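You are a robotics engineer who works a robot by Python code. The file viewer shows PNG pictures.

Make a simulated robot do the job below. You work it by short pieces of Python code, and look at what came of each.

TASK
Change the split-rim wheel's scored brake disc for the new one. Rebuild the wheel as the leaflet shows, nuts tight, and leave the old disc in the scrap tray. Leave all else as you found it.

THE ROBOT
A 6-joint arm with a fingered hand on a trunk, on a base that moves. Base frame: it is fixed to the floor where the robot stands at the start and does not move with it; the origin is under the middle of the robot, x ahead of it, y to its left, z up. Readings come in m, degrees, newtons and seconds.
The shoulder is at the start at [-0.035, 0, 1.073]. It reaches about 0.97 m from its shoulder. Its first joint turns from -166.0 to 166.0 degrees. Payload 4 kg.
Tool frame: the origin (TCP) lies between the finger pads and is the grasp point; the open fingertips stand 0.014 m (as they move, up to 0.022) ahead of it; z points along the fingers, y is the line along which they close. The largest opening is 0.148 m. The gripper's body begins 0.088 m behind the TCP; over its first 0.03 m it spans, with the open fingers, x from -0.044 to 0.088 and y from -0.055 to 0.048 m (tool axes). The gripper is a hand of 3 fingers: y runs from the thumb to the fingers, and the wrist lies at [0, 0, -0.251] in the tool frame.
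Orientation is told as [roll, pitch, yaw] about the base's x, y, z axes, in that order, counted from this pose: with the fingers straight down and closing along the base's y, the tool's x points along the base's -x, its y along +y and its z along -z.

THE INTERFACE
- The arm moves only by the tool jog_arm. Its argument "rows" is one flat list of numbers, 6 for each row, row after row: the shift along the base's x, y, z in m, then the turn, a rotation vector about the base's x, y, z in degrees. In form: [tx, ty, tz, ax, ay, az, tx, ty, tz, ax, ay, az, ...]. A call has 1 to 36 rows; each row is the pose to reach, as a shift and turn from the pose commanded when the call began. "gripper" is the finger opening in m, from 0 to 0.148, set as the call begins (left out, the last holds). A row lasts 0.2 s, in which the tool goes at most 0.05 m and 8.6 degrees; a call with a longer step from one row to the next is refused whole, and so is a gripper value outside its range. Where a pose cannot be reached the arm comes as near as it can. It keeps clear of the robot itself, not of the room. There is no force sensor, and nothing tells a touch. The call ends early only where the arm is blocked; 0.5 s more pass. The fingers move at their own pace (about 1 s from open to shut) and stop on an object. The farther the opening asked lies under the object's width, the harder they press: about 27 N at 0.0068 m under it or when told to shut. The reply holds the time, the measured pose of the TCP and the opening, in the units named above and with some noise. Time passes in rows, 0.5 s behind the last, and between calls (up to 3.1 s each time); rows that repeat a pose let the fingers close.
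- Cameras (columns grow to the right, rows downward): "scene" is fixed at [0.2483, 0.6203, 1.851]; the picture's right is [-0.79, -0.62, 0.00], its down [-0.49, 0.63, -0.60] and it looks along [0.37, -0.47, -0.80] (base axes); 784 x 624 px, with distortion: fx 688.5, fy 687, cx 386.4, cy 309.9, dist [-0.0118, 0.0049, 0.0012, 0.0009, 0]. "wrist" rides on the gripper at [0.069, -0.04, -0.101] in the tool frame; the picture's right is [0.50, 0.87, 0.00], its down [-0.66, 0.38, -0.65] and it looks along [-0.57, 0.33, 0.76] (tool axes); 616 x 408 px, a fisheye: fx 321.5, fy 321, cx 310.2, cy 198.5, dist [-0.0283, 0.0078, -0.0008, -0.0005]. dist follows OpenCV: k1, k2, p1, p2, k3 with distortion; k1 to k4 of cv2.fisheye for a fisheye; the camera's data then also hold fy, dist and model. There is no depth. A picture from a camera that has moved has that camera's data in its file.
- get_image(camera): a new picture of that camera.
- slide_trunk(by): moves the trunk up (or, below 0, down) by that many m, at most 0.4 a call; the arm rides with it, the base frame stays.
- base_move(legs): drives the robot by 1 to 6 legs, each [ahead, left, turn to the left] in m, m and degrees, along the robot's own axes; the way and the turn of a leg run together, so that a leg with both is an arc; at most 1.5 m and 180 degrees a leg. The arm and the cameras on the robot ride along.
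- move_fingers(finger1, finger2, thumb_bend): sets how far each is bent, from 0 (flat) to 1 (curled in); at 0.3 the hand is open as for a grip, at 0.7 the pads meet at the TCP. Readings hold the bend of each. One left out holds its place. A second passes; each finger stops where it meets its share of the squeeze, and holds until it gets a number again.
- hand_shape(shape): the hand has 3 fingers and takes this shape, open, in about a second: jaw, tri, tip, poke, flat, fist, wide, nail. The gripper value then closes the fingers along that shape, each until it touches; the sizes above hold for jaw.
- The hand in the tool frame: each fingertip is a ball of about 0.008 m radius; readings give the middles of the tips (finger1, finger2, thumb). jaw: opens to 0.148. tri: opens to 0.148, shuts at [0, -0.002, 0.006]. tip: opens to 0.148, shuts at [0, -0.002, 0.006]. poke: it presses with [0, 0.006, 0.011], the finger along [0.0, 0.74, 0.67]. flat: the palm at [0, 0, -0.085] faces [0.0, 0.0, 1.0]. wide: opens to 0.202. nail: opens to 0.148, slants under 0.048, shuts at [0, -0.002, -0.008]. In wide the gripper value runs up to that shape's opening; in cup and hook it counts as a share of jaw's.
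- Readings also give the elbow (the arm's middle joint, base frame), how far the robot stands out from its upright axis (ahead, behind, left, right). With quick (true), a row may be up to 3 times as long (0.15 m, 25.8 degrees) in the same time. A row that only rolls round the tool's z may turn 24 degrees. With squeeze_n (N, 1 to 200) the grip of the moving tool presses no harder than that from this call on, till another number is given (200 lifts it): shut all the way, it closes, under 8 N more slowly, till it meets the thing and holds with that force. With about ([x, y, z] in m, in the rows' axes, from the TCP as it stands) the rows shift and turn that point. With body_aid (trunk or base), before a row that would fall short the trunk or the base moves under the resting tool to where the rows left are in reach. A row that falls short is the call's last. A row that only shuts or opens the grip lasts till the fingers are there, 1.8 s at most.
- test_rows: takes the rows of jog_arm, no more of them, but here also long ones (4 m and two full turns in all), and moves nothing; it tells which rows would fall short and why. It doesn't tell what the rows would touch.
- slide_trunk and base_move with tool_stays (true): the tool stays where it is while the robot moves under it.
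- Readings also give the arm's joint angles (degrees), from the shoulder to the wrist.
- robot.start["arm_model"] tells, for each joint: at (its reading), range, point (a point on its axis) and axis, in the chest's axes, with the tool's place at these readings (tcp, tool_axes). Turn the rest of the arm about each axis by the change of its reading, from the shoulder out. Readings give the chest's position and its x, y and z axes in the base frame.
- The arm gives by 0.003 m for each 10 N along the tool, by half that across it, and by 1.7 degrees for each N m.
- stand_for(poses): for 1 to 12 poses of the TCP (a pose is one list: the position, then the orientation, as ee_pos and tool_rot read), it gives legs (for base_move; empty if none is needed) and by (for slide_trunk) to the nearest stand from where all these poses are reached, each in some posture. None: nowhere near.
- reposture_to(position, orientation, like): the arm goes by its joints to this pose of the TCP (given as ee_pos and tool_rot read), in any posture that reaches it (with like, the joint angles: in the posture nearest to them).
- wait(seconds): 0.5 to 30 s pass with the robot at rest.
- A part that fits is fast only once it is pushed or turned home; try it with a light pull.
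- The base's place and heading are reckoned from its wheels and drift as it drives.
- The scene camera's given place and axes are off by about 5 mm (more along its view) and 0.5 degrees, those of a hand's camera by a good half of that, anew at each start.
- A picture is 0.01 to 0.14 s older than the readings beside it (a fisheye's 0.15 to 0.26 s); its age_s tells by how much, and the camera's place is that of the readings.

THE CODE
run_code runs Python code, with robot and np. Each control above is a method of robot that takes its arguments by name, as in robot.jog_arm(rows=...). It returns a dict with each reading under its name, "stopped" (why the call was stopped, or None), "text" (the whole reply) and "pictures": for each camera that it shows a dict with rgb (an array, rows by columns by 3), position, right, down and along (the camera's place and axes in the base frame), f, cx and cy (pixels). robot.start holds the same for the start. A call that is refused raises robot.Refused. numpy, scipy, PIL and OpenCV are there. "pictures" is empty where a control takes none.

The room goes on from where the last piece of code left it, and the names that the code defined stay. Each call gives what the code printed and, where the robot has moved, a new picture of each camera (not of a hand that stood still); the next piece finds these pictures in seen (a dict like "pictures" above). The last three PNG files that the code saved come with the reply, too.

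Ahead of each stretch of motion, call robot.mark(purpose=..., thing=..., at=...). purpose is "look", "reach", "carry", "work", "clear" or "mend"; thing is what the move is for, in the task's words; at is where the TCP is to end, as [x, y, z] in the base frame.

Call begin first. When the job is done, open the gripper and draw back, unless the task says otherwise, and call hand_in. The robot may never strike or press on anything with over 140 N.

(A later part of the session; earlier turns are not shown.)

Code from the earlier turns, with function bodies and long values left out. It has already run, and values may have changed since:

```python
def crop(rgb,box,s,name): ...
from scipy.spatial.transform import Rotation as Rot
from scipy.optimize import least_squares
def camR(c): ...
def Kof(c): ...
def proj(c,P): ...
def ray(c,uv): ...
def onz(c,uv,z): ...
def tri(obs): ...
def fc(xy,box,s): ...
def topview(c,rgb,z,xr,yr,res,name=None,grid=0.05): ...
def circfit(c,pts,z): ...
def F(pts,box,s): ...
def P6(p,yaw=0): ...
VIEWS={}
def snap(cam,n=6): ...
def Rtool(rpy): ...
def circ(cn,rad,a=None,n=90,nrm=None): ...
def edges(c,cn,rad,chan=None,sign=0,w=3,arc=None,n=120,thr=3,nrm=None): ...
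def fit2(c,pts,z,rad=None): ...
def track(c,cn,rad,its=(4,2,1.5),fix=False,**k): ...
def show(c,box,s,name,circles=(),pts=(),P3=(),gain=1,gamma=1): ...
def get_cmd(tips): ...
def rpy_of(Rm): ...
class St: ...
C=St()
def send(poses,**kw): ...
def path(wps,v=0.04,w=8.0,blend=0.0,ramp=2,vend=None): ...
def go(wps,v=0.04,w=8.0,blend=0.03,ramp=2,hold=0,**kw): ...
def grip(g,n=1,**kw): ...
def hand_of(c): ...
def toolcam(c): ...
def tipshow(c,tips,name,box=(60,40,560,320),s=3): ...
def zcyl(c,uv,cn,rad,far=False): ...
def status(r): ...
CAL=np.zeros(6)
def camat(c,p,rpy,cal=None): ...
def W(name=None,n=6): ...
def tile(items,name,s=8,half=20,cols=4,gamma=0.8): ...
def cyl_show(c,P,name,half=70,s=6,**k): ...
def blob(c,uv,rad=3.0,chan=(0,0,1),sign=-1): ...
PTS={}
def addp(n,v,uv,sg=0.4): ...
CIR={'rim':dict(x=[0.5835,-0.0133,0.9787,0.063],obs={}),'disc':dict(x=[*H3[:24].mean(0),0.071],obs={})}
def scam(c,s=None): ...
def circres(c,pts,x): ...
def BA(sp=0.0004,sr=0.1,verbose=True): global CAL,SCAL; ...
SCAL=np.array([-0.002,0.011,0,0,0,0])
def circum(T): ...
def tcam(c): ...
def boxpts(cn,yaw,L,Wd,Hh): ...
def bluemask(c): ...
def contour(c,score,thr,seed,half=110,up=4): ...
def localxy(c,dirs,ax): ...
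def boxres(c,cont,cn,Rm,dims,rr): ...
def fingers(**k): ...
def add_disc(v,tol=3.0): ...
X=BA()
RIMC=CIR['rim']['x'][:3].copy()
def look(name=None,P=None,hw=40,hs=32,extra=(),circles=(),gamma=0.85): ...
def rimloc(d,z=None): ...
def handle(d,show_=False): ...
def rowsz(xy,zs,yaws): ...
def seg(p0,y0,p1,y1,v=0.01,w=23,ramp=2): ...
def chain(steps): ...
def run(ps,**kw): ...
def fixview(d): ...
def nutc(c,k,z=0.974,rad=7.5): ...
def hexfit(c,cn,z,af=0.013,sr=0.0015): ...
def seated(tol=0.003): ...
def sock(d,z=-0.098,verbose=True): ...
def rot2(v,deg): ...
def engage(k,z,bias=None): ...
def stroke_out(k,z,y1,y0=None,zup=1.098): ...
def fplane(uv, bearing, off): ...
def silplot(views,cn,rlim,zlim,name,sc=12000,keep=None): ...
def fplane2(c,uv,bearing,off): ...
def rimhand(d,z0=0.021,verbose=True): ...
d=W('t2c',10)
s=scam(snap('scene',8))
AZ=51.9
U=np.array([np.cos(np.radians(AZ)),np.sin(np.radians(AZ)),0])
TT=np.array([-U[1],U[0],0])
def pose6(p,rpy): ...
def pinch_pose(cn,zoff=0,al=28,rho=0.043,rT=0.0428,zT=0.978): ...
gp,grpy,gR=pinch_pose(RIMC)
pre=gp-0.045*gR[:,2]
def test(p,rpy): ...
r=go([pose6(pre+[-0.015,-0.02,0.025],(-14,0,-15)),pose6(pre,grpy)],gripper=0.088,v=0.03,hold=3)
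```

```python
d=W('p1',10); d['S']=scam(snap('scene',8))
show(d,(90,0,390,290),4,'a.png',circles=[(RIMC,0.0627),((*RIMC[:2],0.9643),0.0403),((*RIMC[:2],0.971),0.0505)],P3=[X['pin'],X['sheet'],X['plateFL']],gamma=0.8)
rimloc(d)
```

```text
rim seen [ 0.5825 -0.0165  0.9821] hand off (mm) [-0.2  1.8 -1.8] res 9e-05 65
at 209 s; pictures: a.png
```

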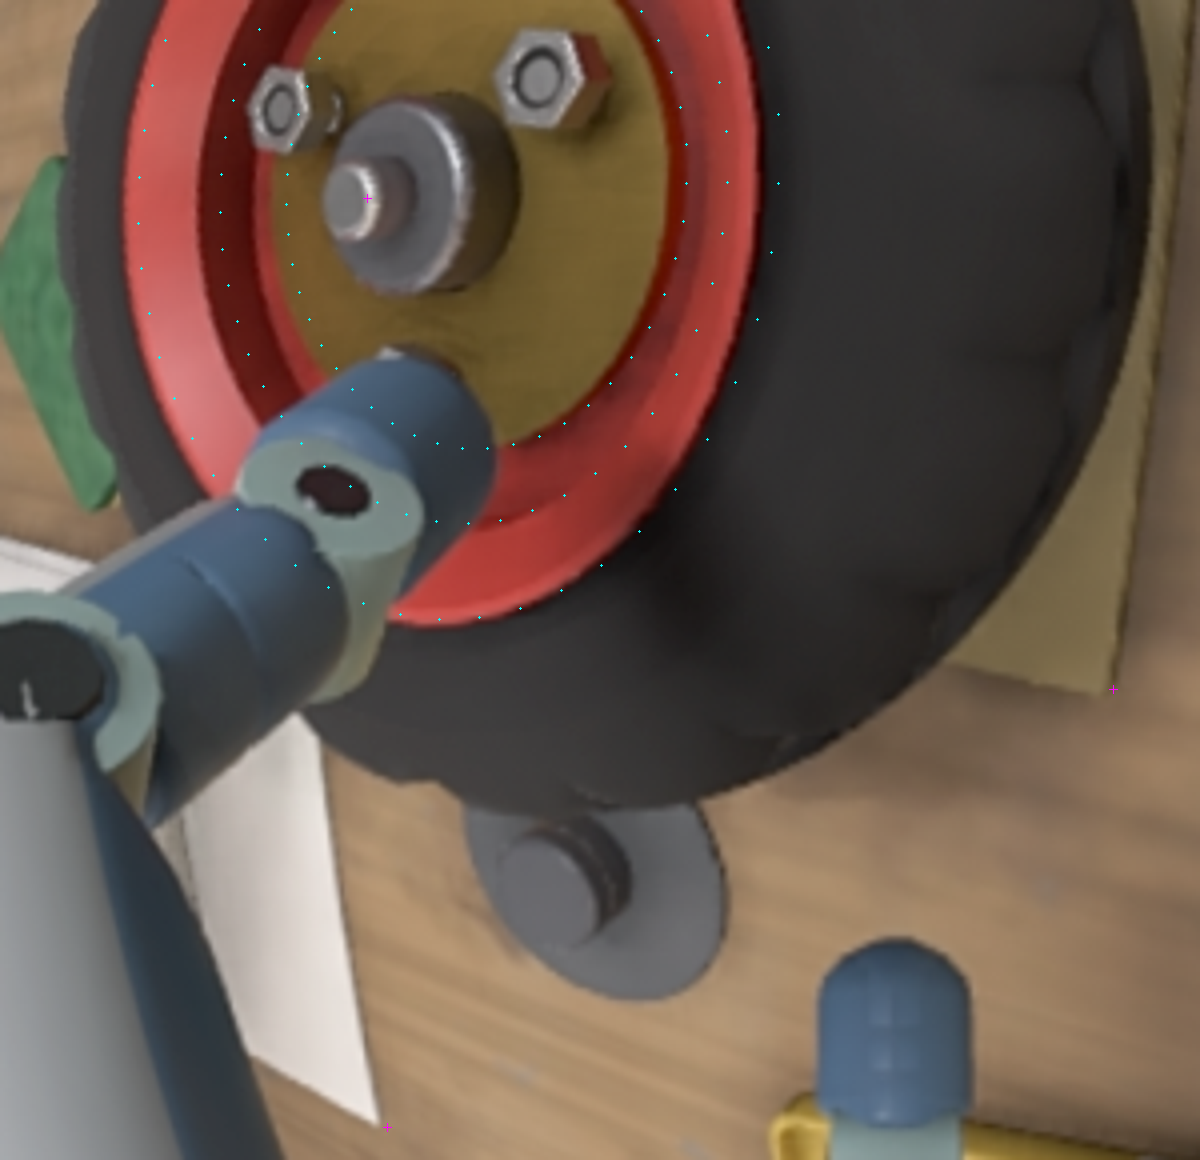

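```python
def BA(sp=0.0004,sr=0.1,verbose=True):
    global CAL,SCAL
    pn=[k for k,v in PTS.items() if len(v)>1]; cn_=[k for k in CIR if CIR[k]['obs']]
    vs=sorted({v for k in pn for v in PTS[k]}|{v for k in cn_ for v in CIR[k]['obs']}); wv=[v for v in vs if VIEWS[v]['model']=='fisheye']
    SG=np.array([VIEWS[v].get('sg',[sp]*3+[sr]*3) for v in wv],float); SG[:,3:]=np.radians(SG[:,3:])
    def cams(x):
        o={}
        for v in vs:
            if v in wv:
                j=12+6*wv.index(v); p,rp=VIEWS[v]['cmd']; o[v]=camat(VIEWS[v],p+x[j:j+3],Rot.from_rotvec(x[j+3:j+6]).as_matrix()@Rtool(rp),x[:6])
            else: o[v]=scam(VIEWS[v],x[6:12])
        return o
    x0=np.r_[CAL,SCAL,np.zeros(6*len(wv))]; c0=cams(x0); n0=len(x0)
    x0=np.r_[x0,np.concatenate([tri([(c0[v],u) for v,(u,s) in PTS[k].items()])[0] for k in pn]),np.concatenate([CIR[k]['x'] for k in cn_])]
    byv={v:[(i,)+PTS[k][v] for i,k in enumerate(pn) if v in PTS[k]] for v in vs}
    def f(x,det=False):
        cm_=cams(x); P=x[n0:n0+3*len(pn)].reshape(-1,3); Cc=x[n0+3*len(pn):].reshape(-1,4)
        res=[x[:3]/0.003,x[3:6]/np.radians(0.35),x[6:9]/0.02,x[9:12]/np.radians(1.5),(x[12:n0].reshape(-1,6)/SG).ravel()]
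        for v in vs:
            if byv[v]:
                ii=[b[0] for b in byv[v]]; e_=(proj(cm_[v],P[ii])-np.array([b[1] for b in byv[v]])); res.append((e_/np.array([b[2] for b in byv[v]])[:,None]).ravel())
                if det: print(v,np.sqrt((e_**2).mean()).round(2),[(pn[i],e.round(1).tolist()) for i,e in zip(ii,e_) if np.abs(e).max()>1.2],end='; ')
        for k,cc in zip(cn_,Cc):
            for v,pts in CIR[k]['obs'].items():
                e_=circres(cm_[v],pts,cc); res.append(e_/CIR[k].get('sg',0.8))
                if det: print(k,v,np.median(abs(e_)).round(2),end='; ')
        return np.concatenate(res)
    q=least_squares(f,x0,loss='soft_l1',f_scale=1.5,x_scale=1e-3,max_nfev=30); x=q.x
    CAL=x[:6].copy(); SCAL=x[6:12].copy()
    sd=np.sqrt(np.diag(np.linalg.inv(q.jac.T@q.jac)))
    if verbose:
        f(x,True); print()
        for i,v in enumerate(wv): print(v,(x[12+6*i:15+6*i]*1e3).round(1),np.degrees(x[15+6*i:18+6*i]).round(2),end=' | ')
        print()
    print('CAL',(CAL[:3]*1e3).round(2),np.degrees(CAL[3:]).round(2),'sd',(sd[:3]*1e3).round(2),np.degrees(sd[3:6]).round(2)); print('SCAL',(SCAL[:3]*1e3).round(1),np.degrees(SCAL[3:]).round(2))
    for v,c in cams(x).items(): VIEWS[v]=c
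    for k,cc in zip(cn_,x[n0+3*len(pn):].reshape(-1,4)): CIR[k]['x']=cc; print(k,cc)
    return dict(zip(pn,x[n0:n0+3*len(pn)].reshape(-1,3)))
ZL=[4e-4,4e-4,2.5e-3,.1,.1,.15]; GL=[1.5e-3]*3+[.15,.15,.6]
for v in ('v4','c1','c2','w2','a1','b1','a9','t2c'): VIEWS[v]['sg']=ZL
VIEWS['t2c']['sg']=[6e-4,6e-4,1e-3,.15,.15,.15]; VIEWS['a9']['sg']=[4e-4,4e-4,1e-3,.1,.1,.1]
for v in ('v1','w1','w6'): VIEWS[v]['sg']=GL
VIEWS['v0']['sg']=[1e-3]*3+[.25]*3
RG3=np.r_[RIMC[:2],0.9643]
for v in ('p1','f2','t2c','a9','a1','b1'):
    c=VIEWS[v]
    pv,cn,rad,md,n=track(c,RIMC,0.0627,its=(9,3,1.5),chan=(1,0,0),sign=-1,thr=8)
    keep=np.abs(circres(c,pv,np.r_[cn,rad]))<0.6; CIR['rim']['obs'][v]=pv[keep][::3]
for v in ('p1','f2','t2c','a9','a1','b1','w6','S'):
    c=VIEWS[v]
    pv,cn,rad,md,n=track(c,RG3,0.0403,its=(6 if v!='S' else 2,3,1.5),chan=(0,1,0),sign=-1,thr=5)
    keep=np.abs(circres(c,pv,np.r_[cn,rad]))<0.6; CIR['ring']['obs'][v]=pv[keep][::3]; print(v,cn,round(rad,4),keep.sum())
CIR['ring']['x']=np.r_[RG3,0.0403]
addp('sheet','p1',fc((379,1124),(90,0),4),0.6); addp('plateFL','p1',fc((1106,693),(90,0),4),0.6); addp('pin','p1',fc((350,201),(90,0),4),0.5)
print([add_disc(v) for v in ('h1','w3','a1','b1','p1')])
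for k in PTS:
    if k[0]=='h' and 'h1' in PTS[k]:
        u=PTS[k]['h1'][0]
        if u[0]<410 or u[1]>140 and u[0]<470: PTS[k].pop('h1')
X=BA(); RIMC=CIR['rim']['x'][:3].copy()
for k in ('pin','n1','n2','n3','sheet','plateFL','h25'): print(k,X[k])
```

```text
p1 [ 0.582  -0.0184  0.9643] 0.0409 64
f2 [ 0.5829 -0.0142  0.9643] 0.0403 111
t2c [ 0.5834 -0.0134  0.9643] 0.0407 106
a9 [ 0.5823 -0.0134  0.9643] 0.0409 80
a1 [ 0.5831 -0.0145  0.9643] 0.0402 75
b1 [ 0.5832 -0.0161  0.9643] 0.0391 79
w6 [ 0.5822 -0.0148  0.9643] 0.0405 67
S [ 0.5822 -0.015   0.9643] 0.0402 94
[13, 15, 27, 1, 3]
S 0.2 []; a1 0.17 []; b1 1.73 [('h16', [2.1, -1.3])]; c1 0.34 []; c2 0.5 []; h1 0.13 []; p1 0.26 []; v0 0.22 []; v1 0.24 []; v4 0.21 []; w1 0.22 []; w2 0.06 []; w3 0.09 []; w6 0.18 []; rim v0 0.09; rim v1 0.08; rim v4 0.09; rim c1 0.13; rim w1 0.29; rim S 0.09; rim w6 0.09; rim p1 0.14; rim f2 0.13; rim t2c 0.12; rim a9 0.15; rim a1 0.14; rim b1 0.23; ring p1 0.11; ring f2 0.09; ring t2c 0.1; ring a9 0.12; ring a1 0.21; ring b1 0.1; ring w6 0.14; ring S 0.12; 
a1 [-0.1  0.1  0.7] [ 0.04 -0.01  0.2 ] | a9 [ 0.2 -0.3 -3.3] [-0.04 -0.04  0.01] | b1 [1.3 1.  6.8] [-0.1   0.28 -0.1 ] | c1 [-0.   0.3 -0.5] [0.03 0.05 0.  ] | c2 [-0.2 -0.2  1.1] [-0.02  0.01 -0.13] | f2 [-0.2 -0.4  0.1] [0.01 0.02 0.  ] | h1 [0.  0.5 0.2] [0.07 0.01 0.05] | p1 [-0.5  0.3 -0.3] [ 0.06 -0.05 -0.01] | t2c [-0.6 -0.3 -0.6] [ 0.03 -0.02  0.  ] | v0 [ 0.6  0.5 -0.2] [ 0.13 -0.14  0.06] | v1 [-0.8  0.3  0.1] [-0.18  0.01  0.61] | v4 [ 0.3 -0.5 -0.7] [0.01 0.02 0.01] | w1 [-0.6 -0.2  0.5] [ 0.11 -0.13  0.38] | w2 [-0.1 -0.1  1.3] [-0.01  0.   -0.01] | w3 [ 0.1 -0.2  0.1] [ 0.01 -0.01 -0.03] | w6 [-0.2  0.5  0.2] [ 0.15 -0.48  0.1 ] | 
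CAL [-1.54 -1.19 -2.27] [ 0.23 -0.26  0.08] sd [0.35 0.32 1.34] [0.07 0.08 0.08]
SCAL [ 2.5 -1.3  1.7] [0.36 0.12 0.06]
rim [ 0.5824 -0.0142  0.9835  0.0624]
ring [ 0.5821 -0.0143  0.9675  0.0402]
pin [ 0.5824 -0.0144  0.9863]
n1 [0.5713 0.0142 0.9737]
n2 [ 0.6116 -0.0183  0.9739]
n3 [ 0.5633 -0.0381  0.9731]
sheet [ 0.8709 -0.2045  0.8819]
plateFL [0.6845 0.0598 0.8882]
h25 [0.8952 0.1534 0.9097]
at 209 s; pictures: none, as the robot has not moved
```

```python
NUT={k:RIMC[:2]+0.03*np.array([np.cos(np.radians(a)),np.sin(np.radians(a))]) for k,a in (('A',-8.1),('B',111.9),('C',-128.1))}
gp,grpy,gR=pinch_pose(RIMC); print(gp)
robot.mark(purpose='reach',thing='tyre with the upper rim half',at=[float(v) for v in gp])
r=go([pose6(gp,grpy)],v=0.012,ramp=3,hold=2); print(r['fingertips'])
d=W('p2',8); d['S']=scam(snap('scene',8))
show(d,(60,0,460,260),3.5,'a.png',gamma=0.75); show(d['S'],(370,220,550,360),7,'b.png',gamma=0.75)
```

```text
[0.6338 0.0515 0.9628]
t 211.0 cmd [0.6338 0.0515 0.9628] [-28.    0.  -38.1] | cam err mm [ 2.7 -0.2 -0.5] deg [0.11 0.05 0.2 ] rd [-0.5 -0.6 -0. ] | w 0.0879 [0.46, 0.46, 0.46] j7 -41.6 
[[0.0456, 0.0262, 0.0064], [-0.045, 0.0255, 0.0057], [-0.0001, -0.0514, 0.0066]]
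at 211 s; pictures: scene, wrist, a.png, b.png
```

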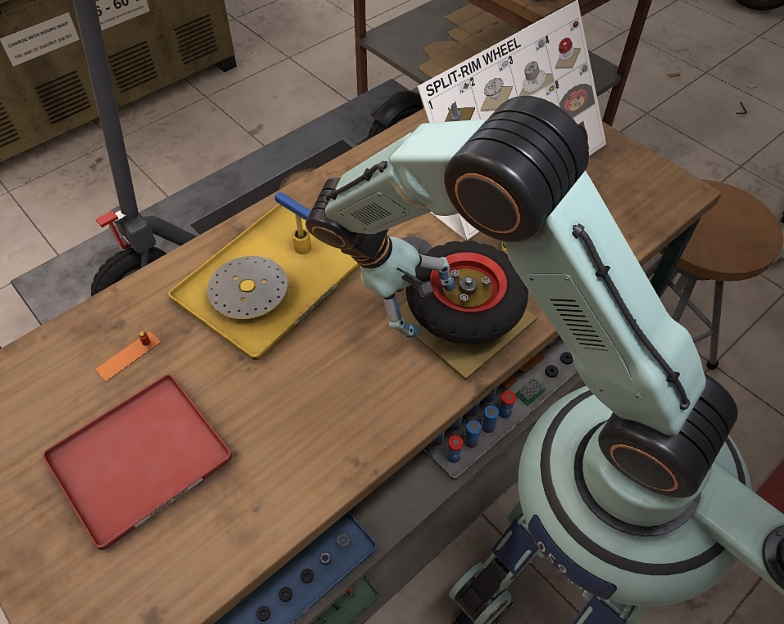

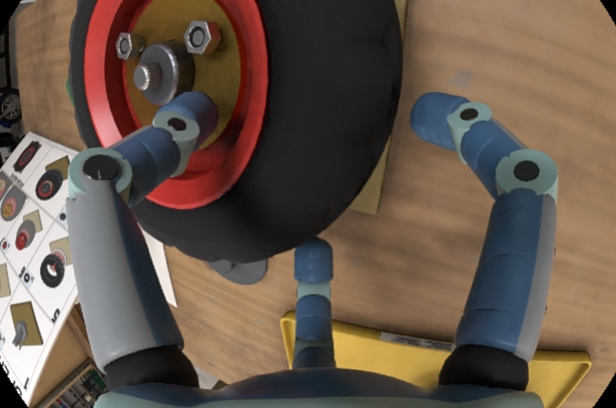

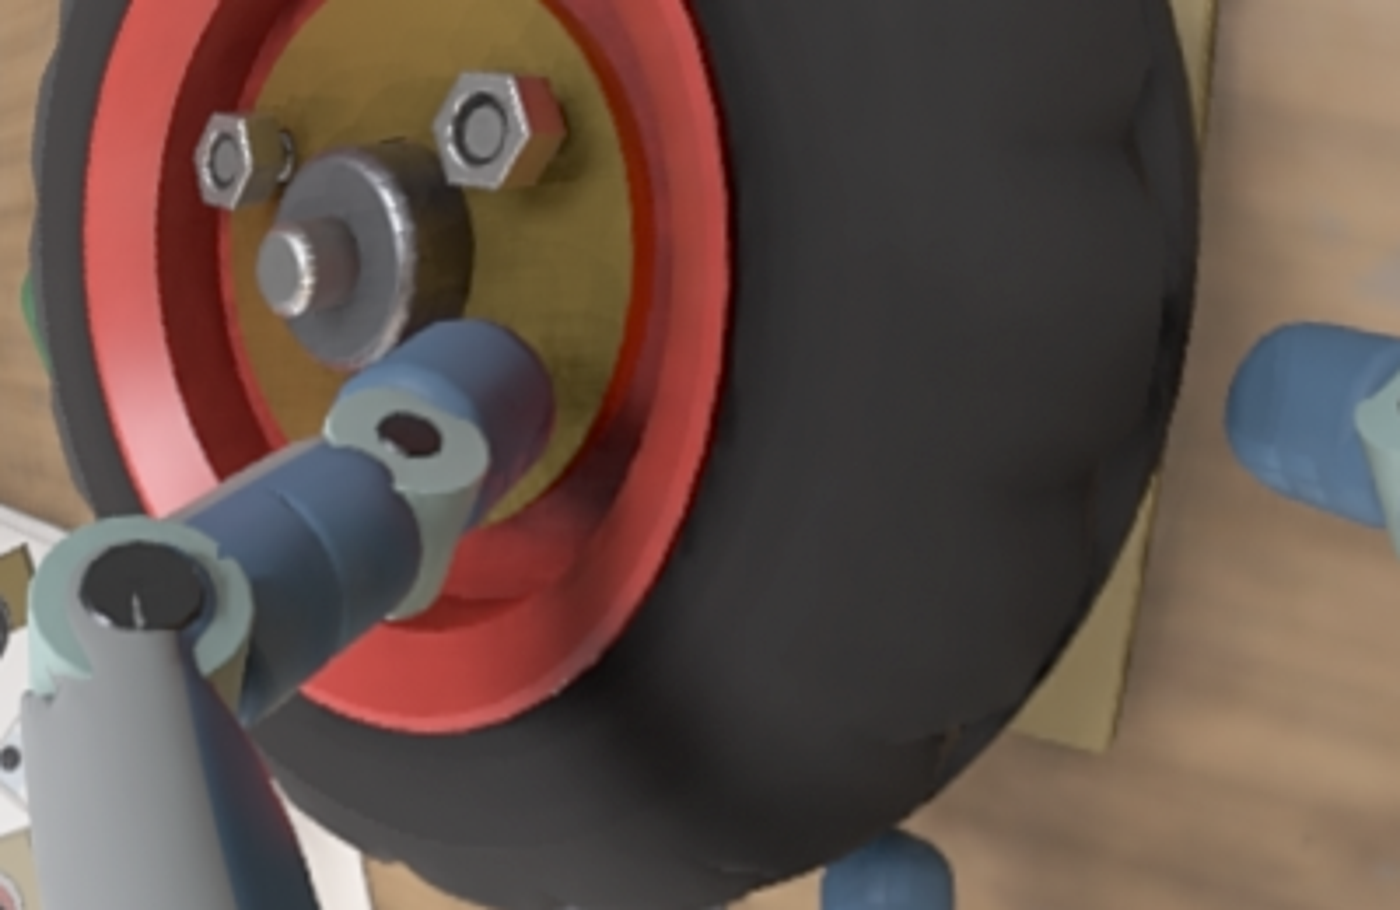

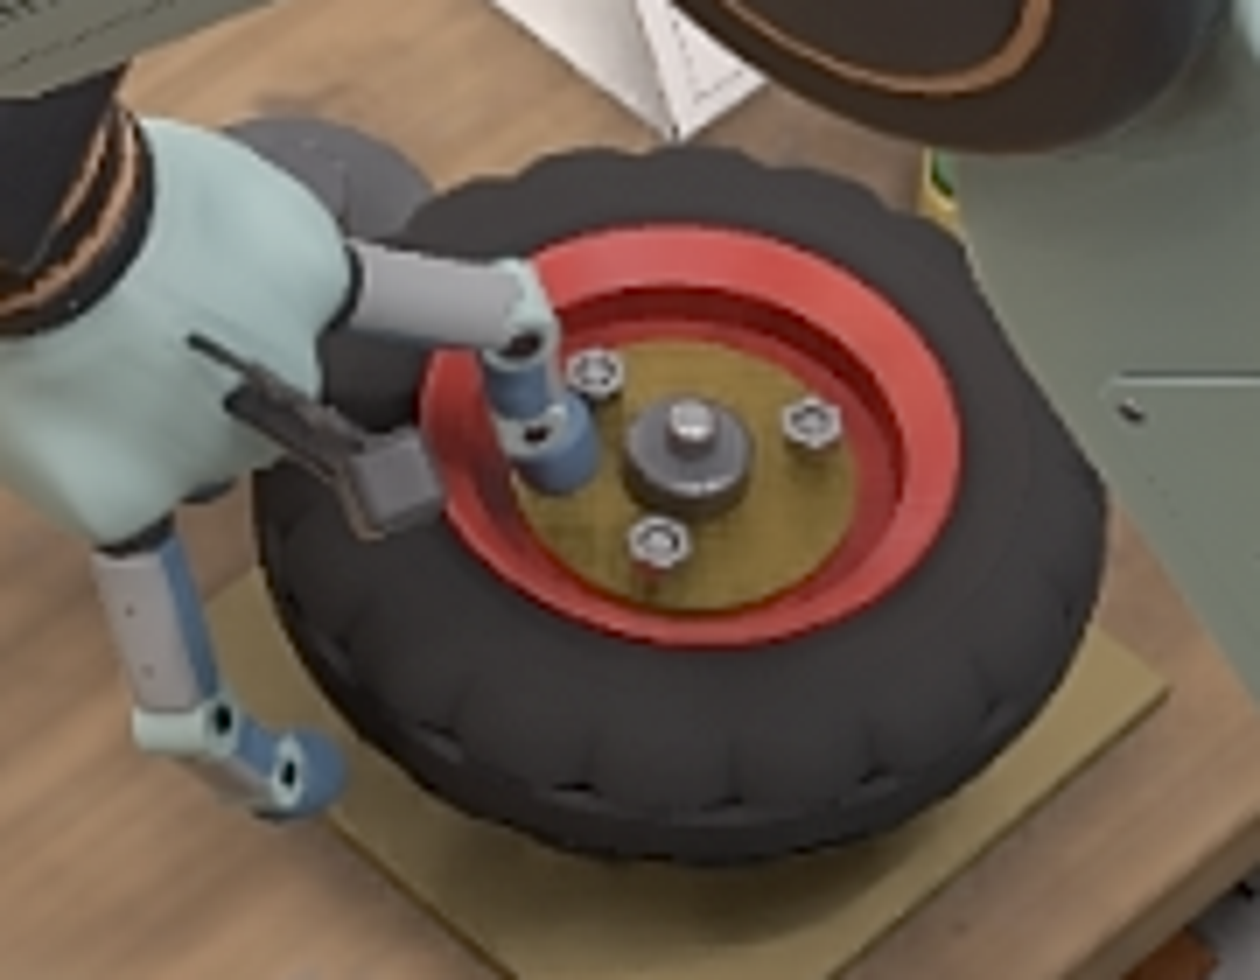

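```python
def tiltR(a,b): return Rot.from_rotvec([a,b,0]).as_matrix()
STK=[dict(dz=0.0,r=0.0624,chan=(1,0,0),sign=-1,thr=7),dict(dz=-0.016,r=0.0402,chan=(0,1,0),sign=-1,thr=5)]
def cres3(c,pts,cn,Rm,rad):
    R_=ray(c,pts); nn=Rm[:,2]; s_=((cn-c['position'])@nn)/(R_@nn); P=c['position']+R_*s_[:,None]; dv=P-cn; dv/=np.linalg.norm(dv,axis=1)[:,None]
    Q=cn+dv*rad; u=proj(c,Q); t=proj(c,Q+1e-4*np.cross(nn,dv))-u; t/=np.linalg.norm(t,axis=1)[:,None]
    return (pts-u)[:,0]*t[:,1]-(pts-u)[:,1]*t[:,0]
def fitpose(cams,x0,model,ws=(8,4,2,1.5),label_='',tiltprior=None):
    x=np.r_[x0,0,0][:5].astype(float)
    for w in ws:
        Rm=tiltR(*x[3:]); ob=[]
        for c in cams:
            ww=w if c['model']=='fisheye' else max(1.5,w/2.5)
            for m in model:
                pts=edges(c,x[:3]+Rm[:,2]*m['dz'],m['r'],chan=m['chan'],sign=m['sign'],thr=m['thr'],w=ww,nrm=Rm,arc=m.get('arc'))
                if len(pts)>5: ob.append((c,pts,m))
        def f(x):
            Rm=tiltR(*x[3:]); o=[cres3(c,pts,x[:3]+Rm[:,2]*m['dz'],Rm,m['r']) for c,pts,m in ob]
            if tiltprior: o.append(x[3:]/np.radians(tiltprior))
            return np.concatenate(o)
        q=least_squares(f,x,loss='cauchy',f_scale=max(0.25,w/6),x_scale=[1e-3]*3+[1e-2]*2); x=q.x
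    n_=tiltR(*x[3:])[:,2]
    print(label_,'centre',x[:3].round(4),'lean deg (x,y)',np.degrees(n_[:2]).round(2),'(out,side)',np.degrees([n_@U,n_@TT]).round(2),'res',np.median(abs(q.fun)).round(2),len(q.fun))
    return x
def both(name,x0,model=None,n=6,**k):
    model=STK if model is None else model
    d=W(name,n); d['S']=scam(snap('scene',n))
    xw=fitpose([d],x0,model,label_='wrist',**k); xs=fitpose([d['S']],x0,model,label_='scene',**k); return d,xw,xs
d,xw,xs=both('p2',RIMC)
r=grip(0.0,n=4); print(r['fingertips'])
d,xw,xs=both('p3',RIMC)
```

```text
wrist centre [ 0.5825 -0.0135  0.9845] lean deg (x,y) [-0.06 -0.12] (out,side) [-0.13 -0.03] res 0.13 144
scene centre [ 0.5834 -0.0155  0.982 ] lean deg (x,y) [ 0.21 -0.12] (out,side) [ 0.03 -0.24] res 0.09 214
t 216.8 cmd [0.6338 0.0515 0.9628] [-28.    0.  -38.1] | cam err mm [ 1.2 -0.5 -1.5] deg [0.37 0.17 0.05] rd [-0.  -0.7 -1.9] | w 0.0618 [0.55, 0.55, 0.53] j7 -41.7 
[[0.0313, 0.0178, 0.0046], [-0.0307, 0.0186, 0.0045], [-0.0004, -0.039, 0.0057]]
wrist centre [ 0.5826 -0.0135  0.9863] lean deg (x,y) [ 0.09 -0.14] (out,side) [-0.06 -0.16] res 0.12 135
scene centre [ 0.5833 -0.0157  0.9823] lean deg (x,y) [-0.14 -0.54] (out,side) [-0.51 -0.23] res 0.09 221
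at 217 s; pictures: scene, wrist
```

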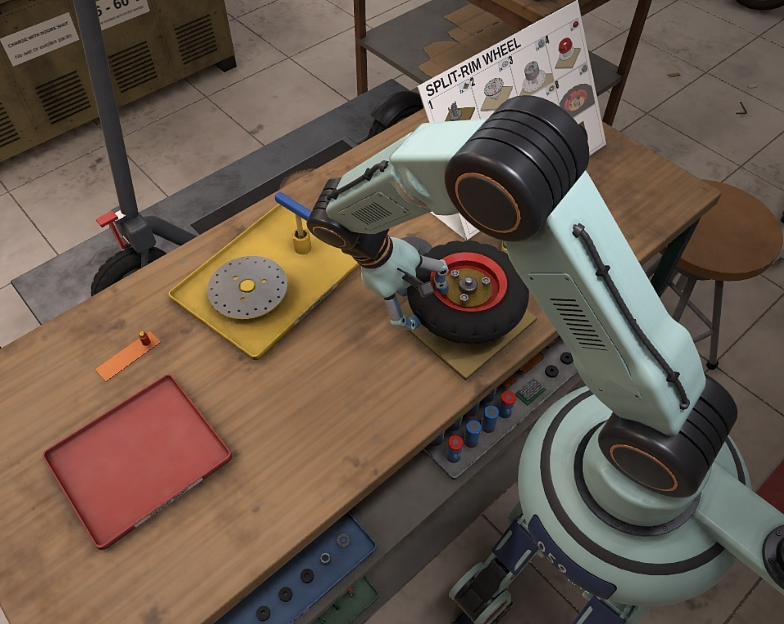

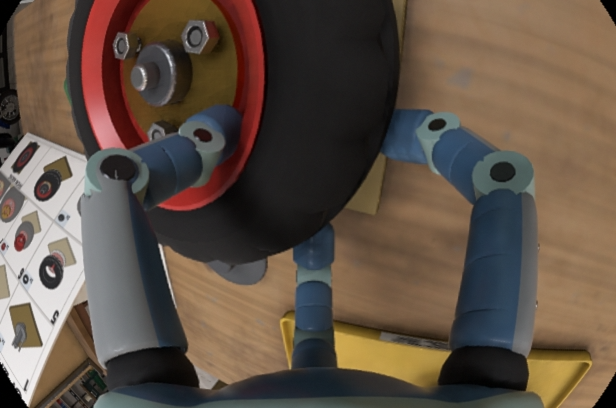

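```python
robot.mark(purpose='carry',thing='tyre with the upper rim half, ring and nuts',at=[0.68,0.32,0.91])
r=go([pose6(gp+[0,0,0.007],grpy)],v=0.003,hold=3); print(r['fingertips'])
d,xw,xs=both('p4',RIMC+[0,0,0.002])
show(d,(60,0,300,230),5,'a.png',gamma=0.75)
```

```text
t 218.8 cmd [0.6338 0.0515 0.9698] [-28.    0.  -38.1] | cam err mm [ 1.  -0.3 -3. ] deg [1.13 0.11 0.08] rd [-0.3  0.2 -1.7] | w 0.0623 [0.55, 0.56, 0.52] j7 -42.4 
[[0.0304, 0.017, 0.0058], [-0.0314, 0.0174, 0.0049], [0.0001, -0.0398, 0.0066]]
wrist centre [ 0.5816 -0.015   0.9903] lean deg (x,y) [-1.57 -2.07] (out,side) [-2.6  -0.04] res 0.12 126
scene centre [ 0.5819 -0.0163  0.9849] lean deg (x,y) [-1.91 -3.  ] (out,side) [-3.54 -0.34] res 0.08 218
at 219 s; pictures: scene, wrist, a.png
```

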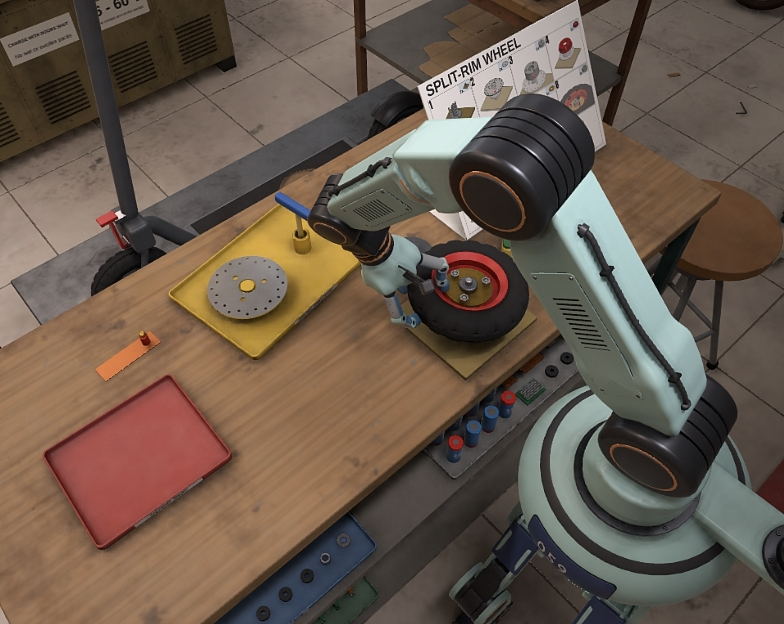

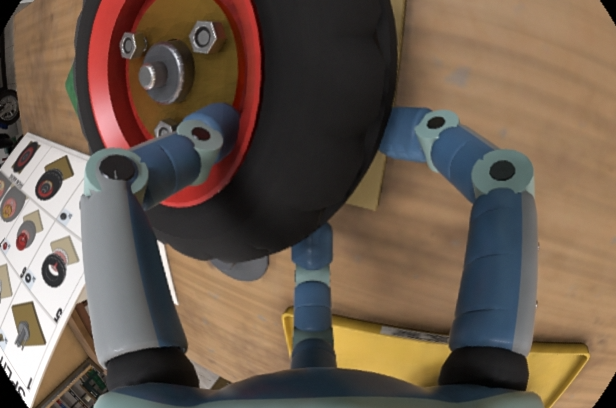

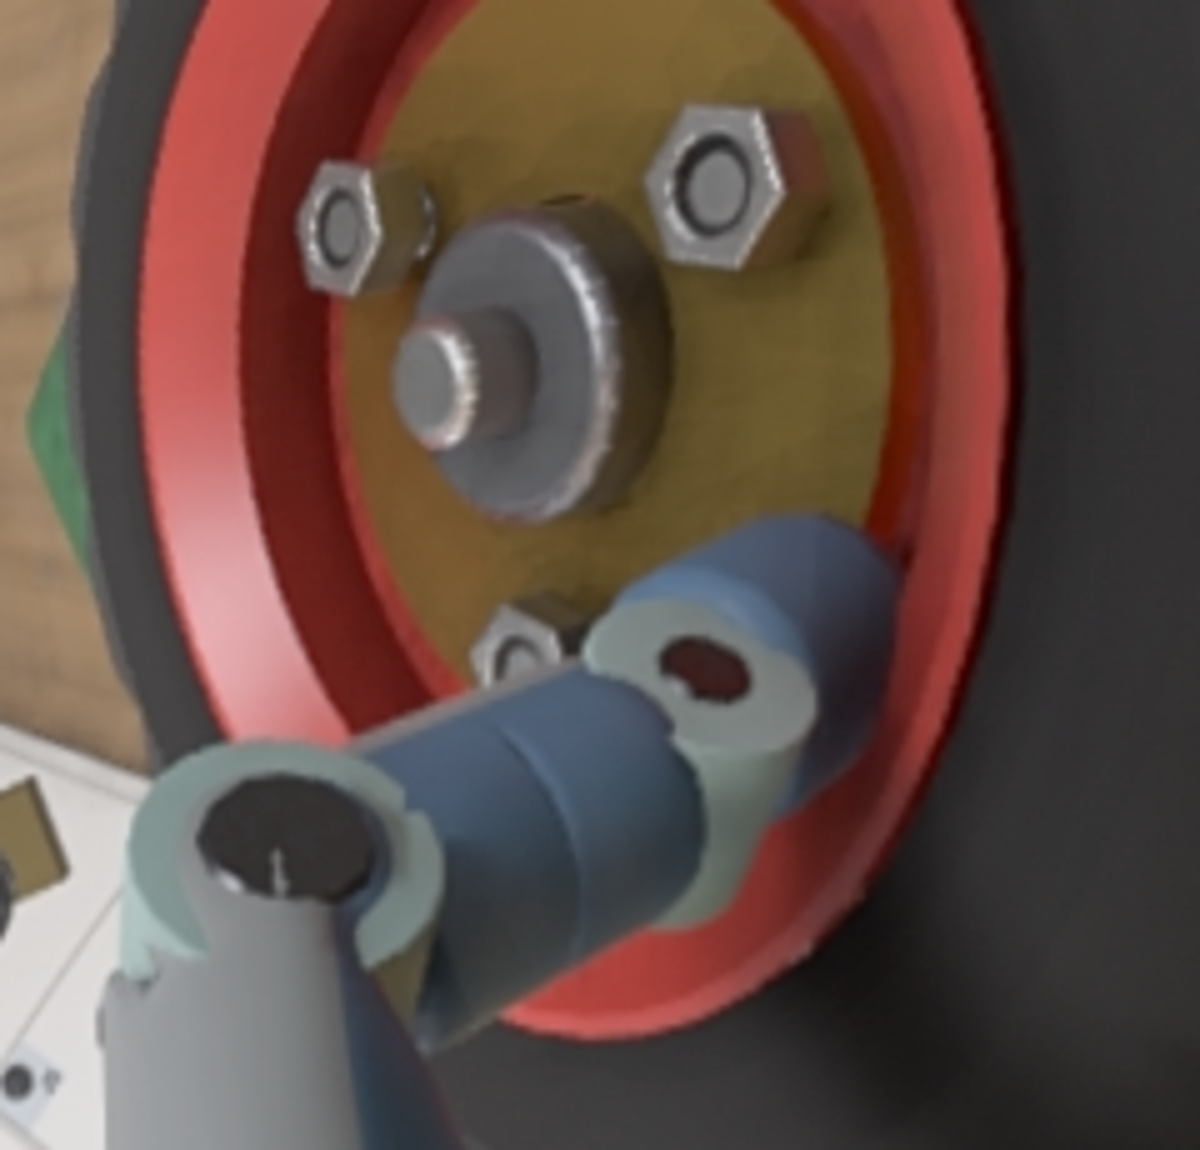

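```python
def xform(p,rpy,rotvec_deg,pivot,shift):
    Q=Rot.from_rotvec(rotvec_deg,degrees=True).as_matrix(); Rm=Q@Rtool(rpy); o=rpy_of(Rm); o[2]+=360*np.round((rpy[2]-o[2])/360)
    return Q@(np.array(p)-pivot)+pivot+np.array(shift),o
p,o=xform(C.p,C.rpy,3.5*TT,np.r_[RIMC[:2],0.962],[0,0,0.002]); print(p,o)
r=go([pose6(p,o)],v=0.003,w=1.2,hold=3); print(r['fingertips'])
d,xw,xs=both('p5',RIMC+[0,0,0.005])
show(d,(60,0,300,230),5,'a.png',gamma=0.75)
```

```text
[0.634  0.0517 0.9667] [-31.5   0.  -38.1]
t 222.9 cmd [0.634  0.0517 0.9667] [-31.5   0.  -38.1] | cam err mm [ 0.6 -0.9 -2. ] deg [ 1.34  0.08 -0.06] rd [-0.9 -0.  -2.4] | w 0.0628 [0.56, 0.56, 0.52] j7 -40.1 
[[0.0312, 0.0158, 0.0038], [-0.0307, 0.0166, 0.0043], [0.0007, -0.0414, 0.0065]]
wrist centre [ 0.5818 -0.0146  0.9905] lean deg (x,y) [-0.56 -0.67] (out,side) [-0.87  0.03] res 0.2 119
scene centre [ 0.5814 -0.0148  0.9863] lean deg (x,y) [-0.99 -2.07] (out,side) [-2.24 -0.5 ] res 0.08 222
at 223 s; pictures: scene, wrist, a.png
```

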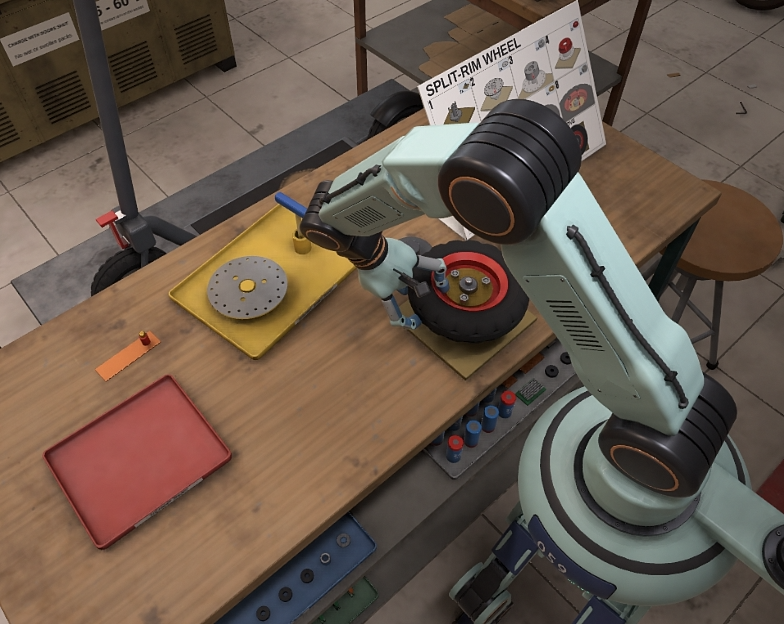

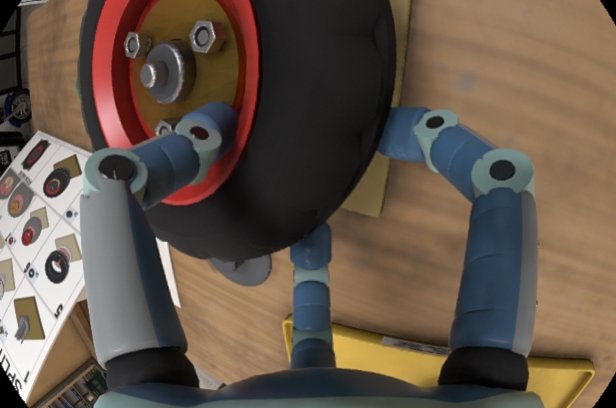

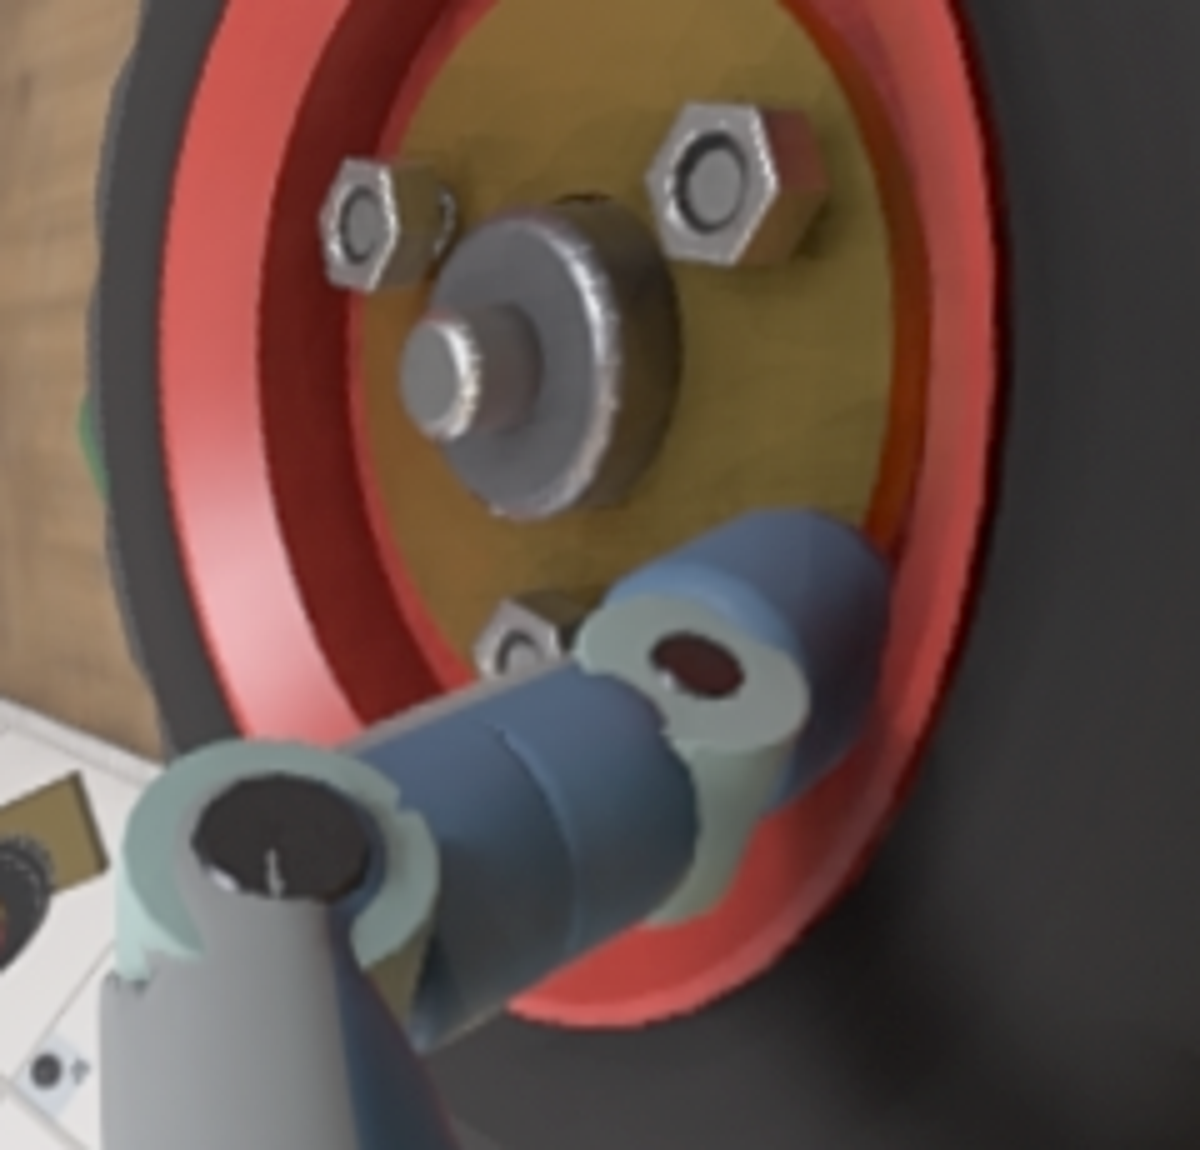

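```python
p,o=xform(C.p,C.rpy,2.3*TT,np.r_[RIMC[:2],0.964],[0,0,0.0])
r=go([pose6(p+[0,0,0.001],o),pose6(p+[0,0,0.006],o)],v=0.002,w=1.2,blend=0,hold=3); print(r['fingertips'])
d,xw,xs=both('p6',RIMC+[0,0,0.011])
show(d,(60,0,300,230),5,'a.png',gamma=0.75); show(d['S'],(430,245,510,315),12,'b.png',gamma=0.75)
```

```text
t 227.3 cmd [0.6341 0.0517 0.9694] [-33.8   0.  -38.1] | cam err mm [ 2.8  0.3 -4.7] deg [ 1.63  0.07 -0.  ] rd [ 0.   0.2 -3.6] | w 0.063 [0.56, 0.56, 0.52] j7 -39.1 
[[0.0316, 0.0174, 0.0043], [-0.031, 0.0158, 0.0038], [0.0007, -0.0414, 0.0065]]
wrist centre [ 0.5821 -0.0139  0.9954] lean deg (x,y) [0.42 0.49] (out,side) [ 0.65 -0.03] res 0.19 114
scene centre [ 0.5824 -0.0153  0.9894] lean deg (x,y) [-0.17 -1.13] (out,side) [-0.99 -0.57] res 0.08 216
at 228 s; pictures: scene, wrist, a.png, b.png
```

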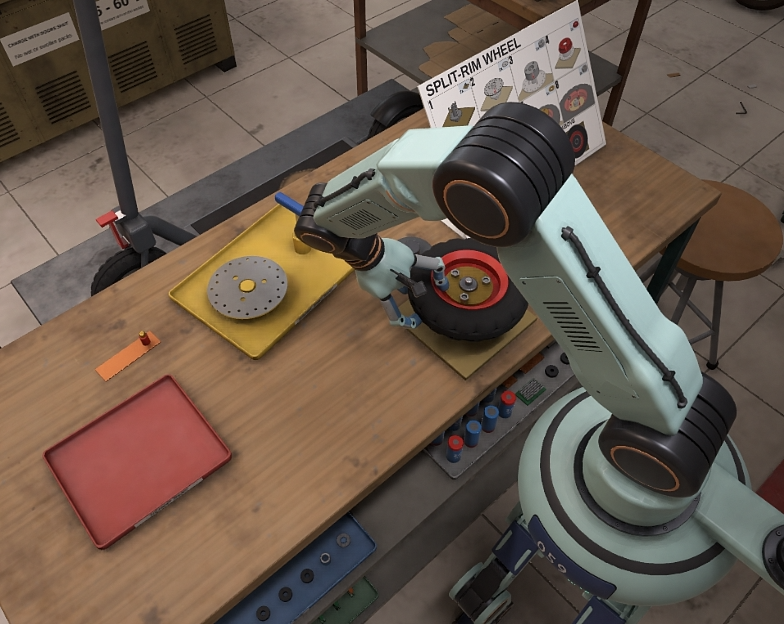

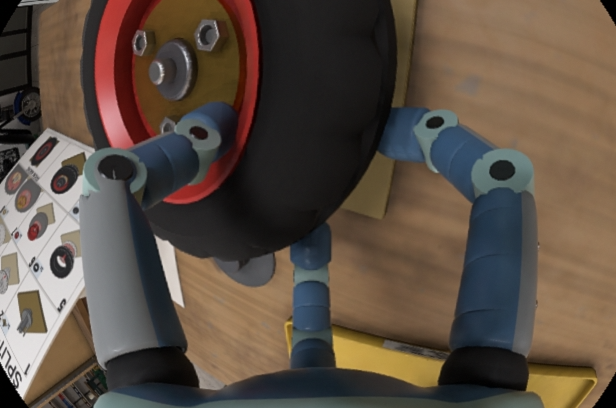

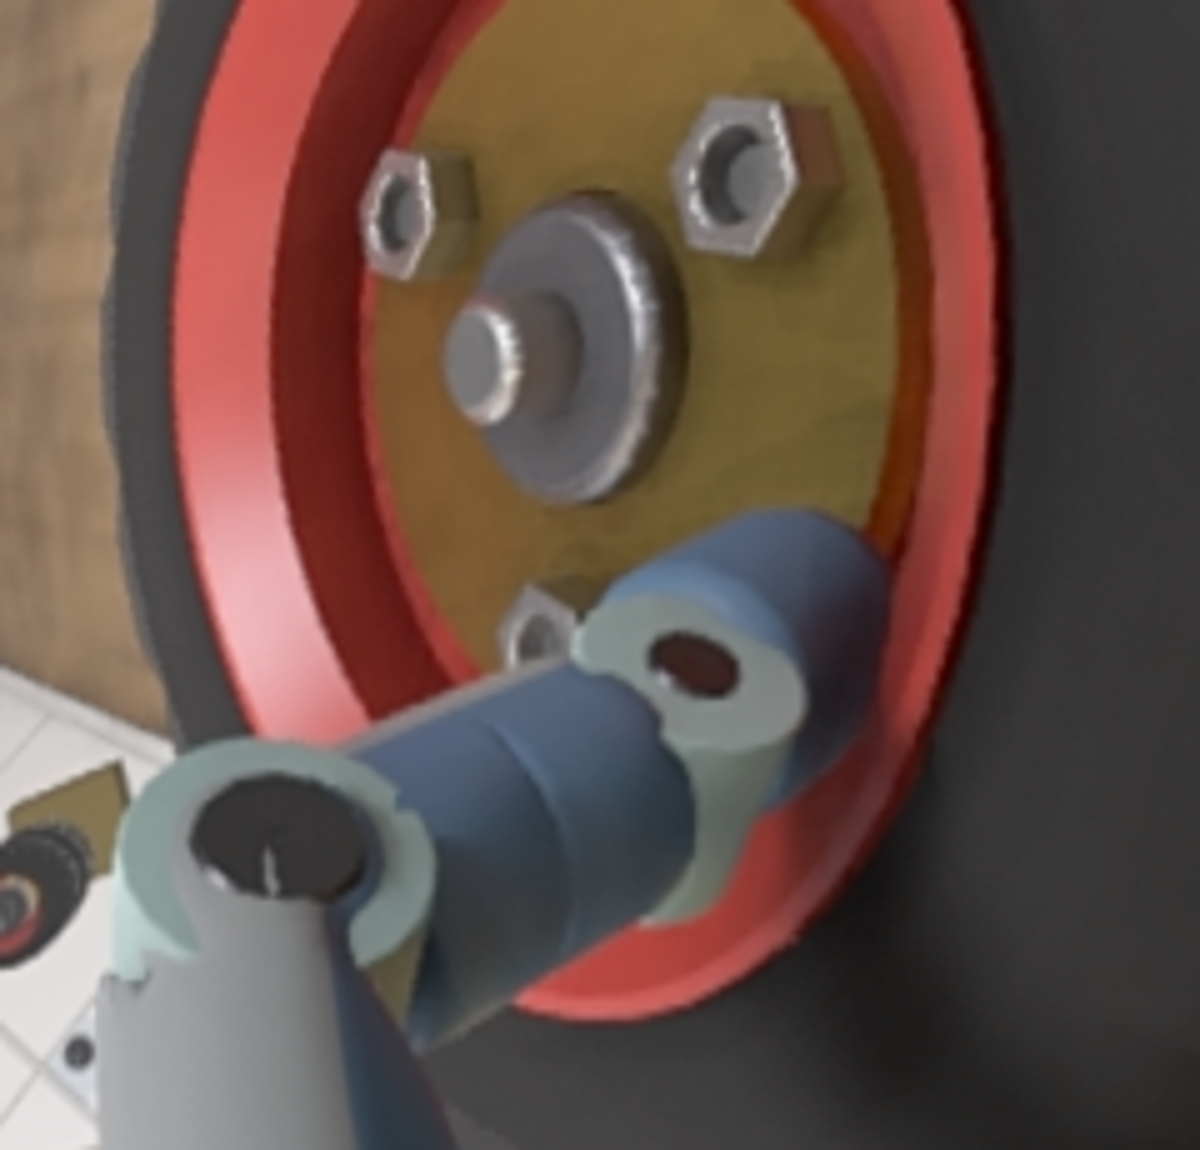

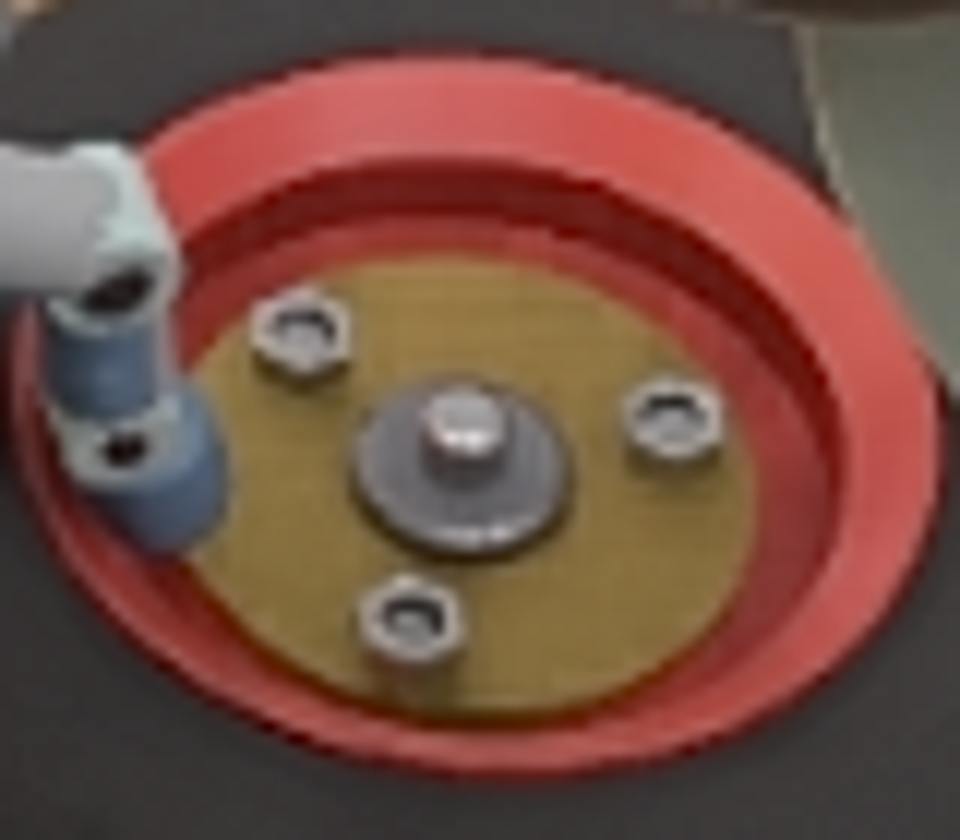

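```python
p,o=xform(C.p,C.rpy,1.0*TT,np.r_[RIMC[:2],0.968],[0,0,0.0])
r=go([pose6(p+[0,0,0.002],o),pose6(p+[0,0,0.012],o)],v=0.002,w=1.0,blend=0,hold=3); print(r['fingertips'])
d,xw,xs=both('p7',RIMC+[0,0,0.021],ws=(12,6,3,2,1.5))
show(d,(60,0,300,230),5,'a.png',gamma=0.75); show(d['S'],(390,225,550,375),7,'b.png',gamma=0.6)
```

```text
t 232.4 cmd [0.6341 0.0518 0.9799] [-34.8   0.  -38.1] | cam err mm [ 2.8  0.2 -1.4] deg [1.   0.01 0.26] rd [ 0.8 -0.7 -1.8] | w 0.0544 [0.59, 0.59, 0.54] j7 -38.8 
[[0.0222, 0.0208, 0.0042], [-0.0228, 0.0204, 0.0042], [-0.0005, -0.0353, 0.0049]]
wrist centre [ 0.5779 -0.0103  1.    ] lean deg (x,y) [-1.26 -4.13] (out,side) [-4.03 -1.56] res 0.55 53
scene centre [ 0.5797 -0.0147  0.9902] lean deg (x,y) [-4.05 -5.9 ] (out,side) [-7.14 -0.45] res 0.11 221
at 232 s; pictures: scene, wrist, a.png, b.png
```

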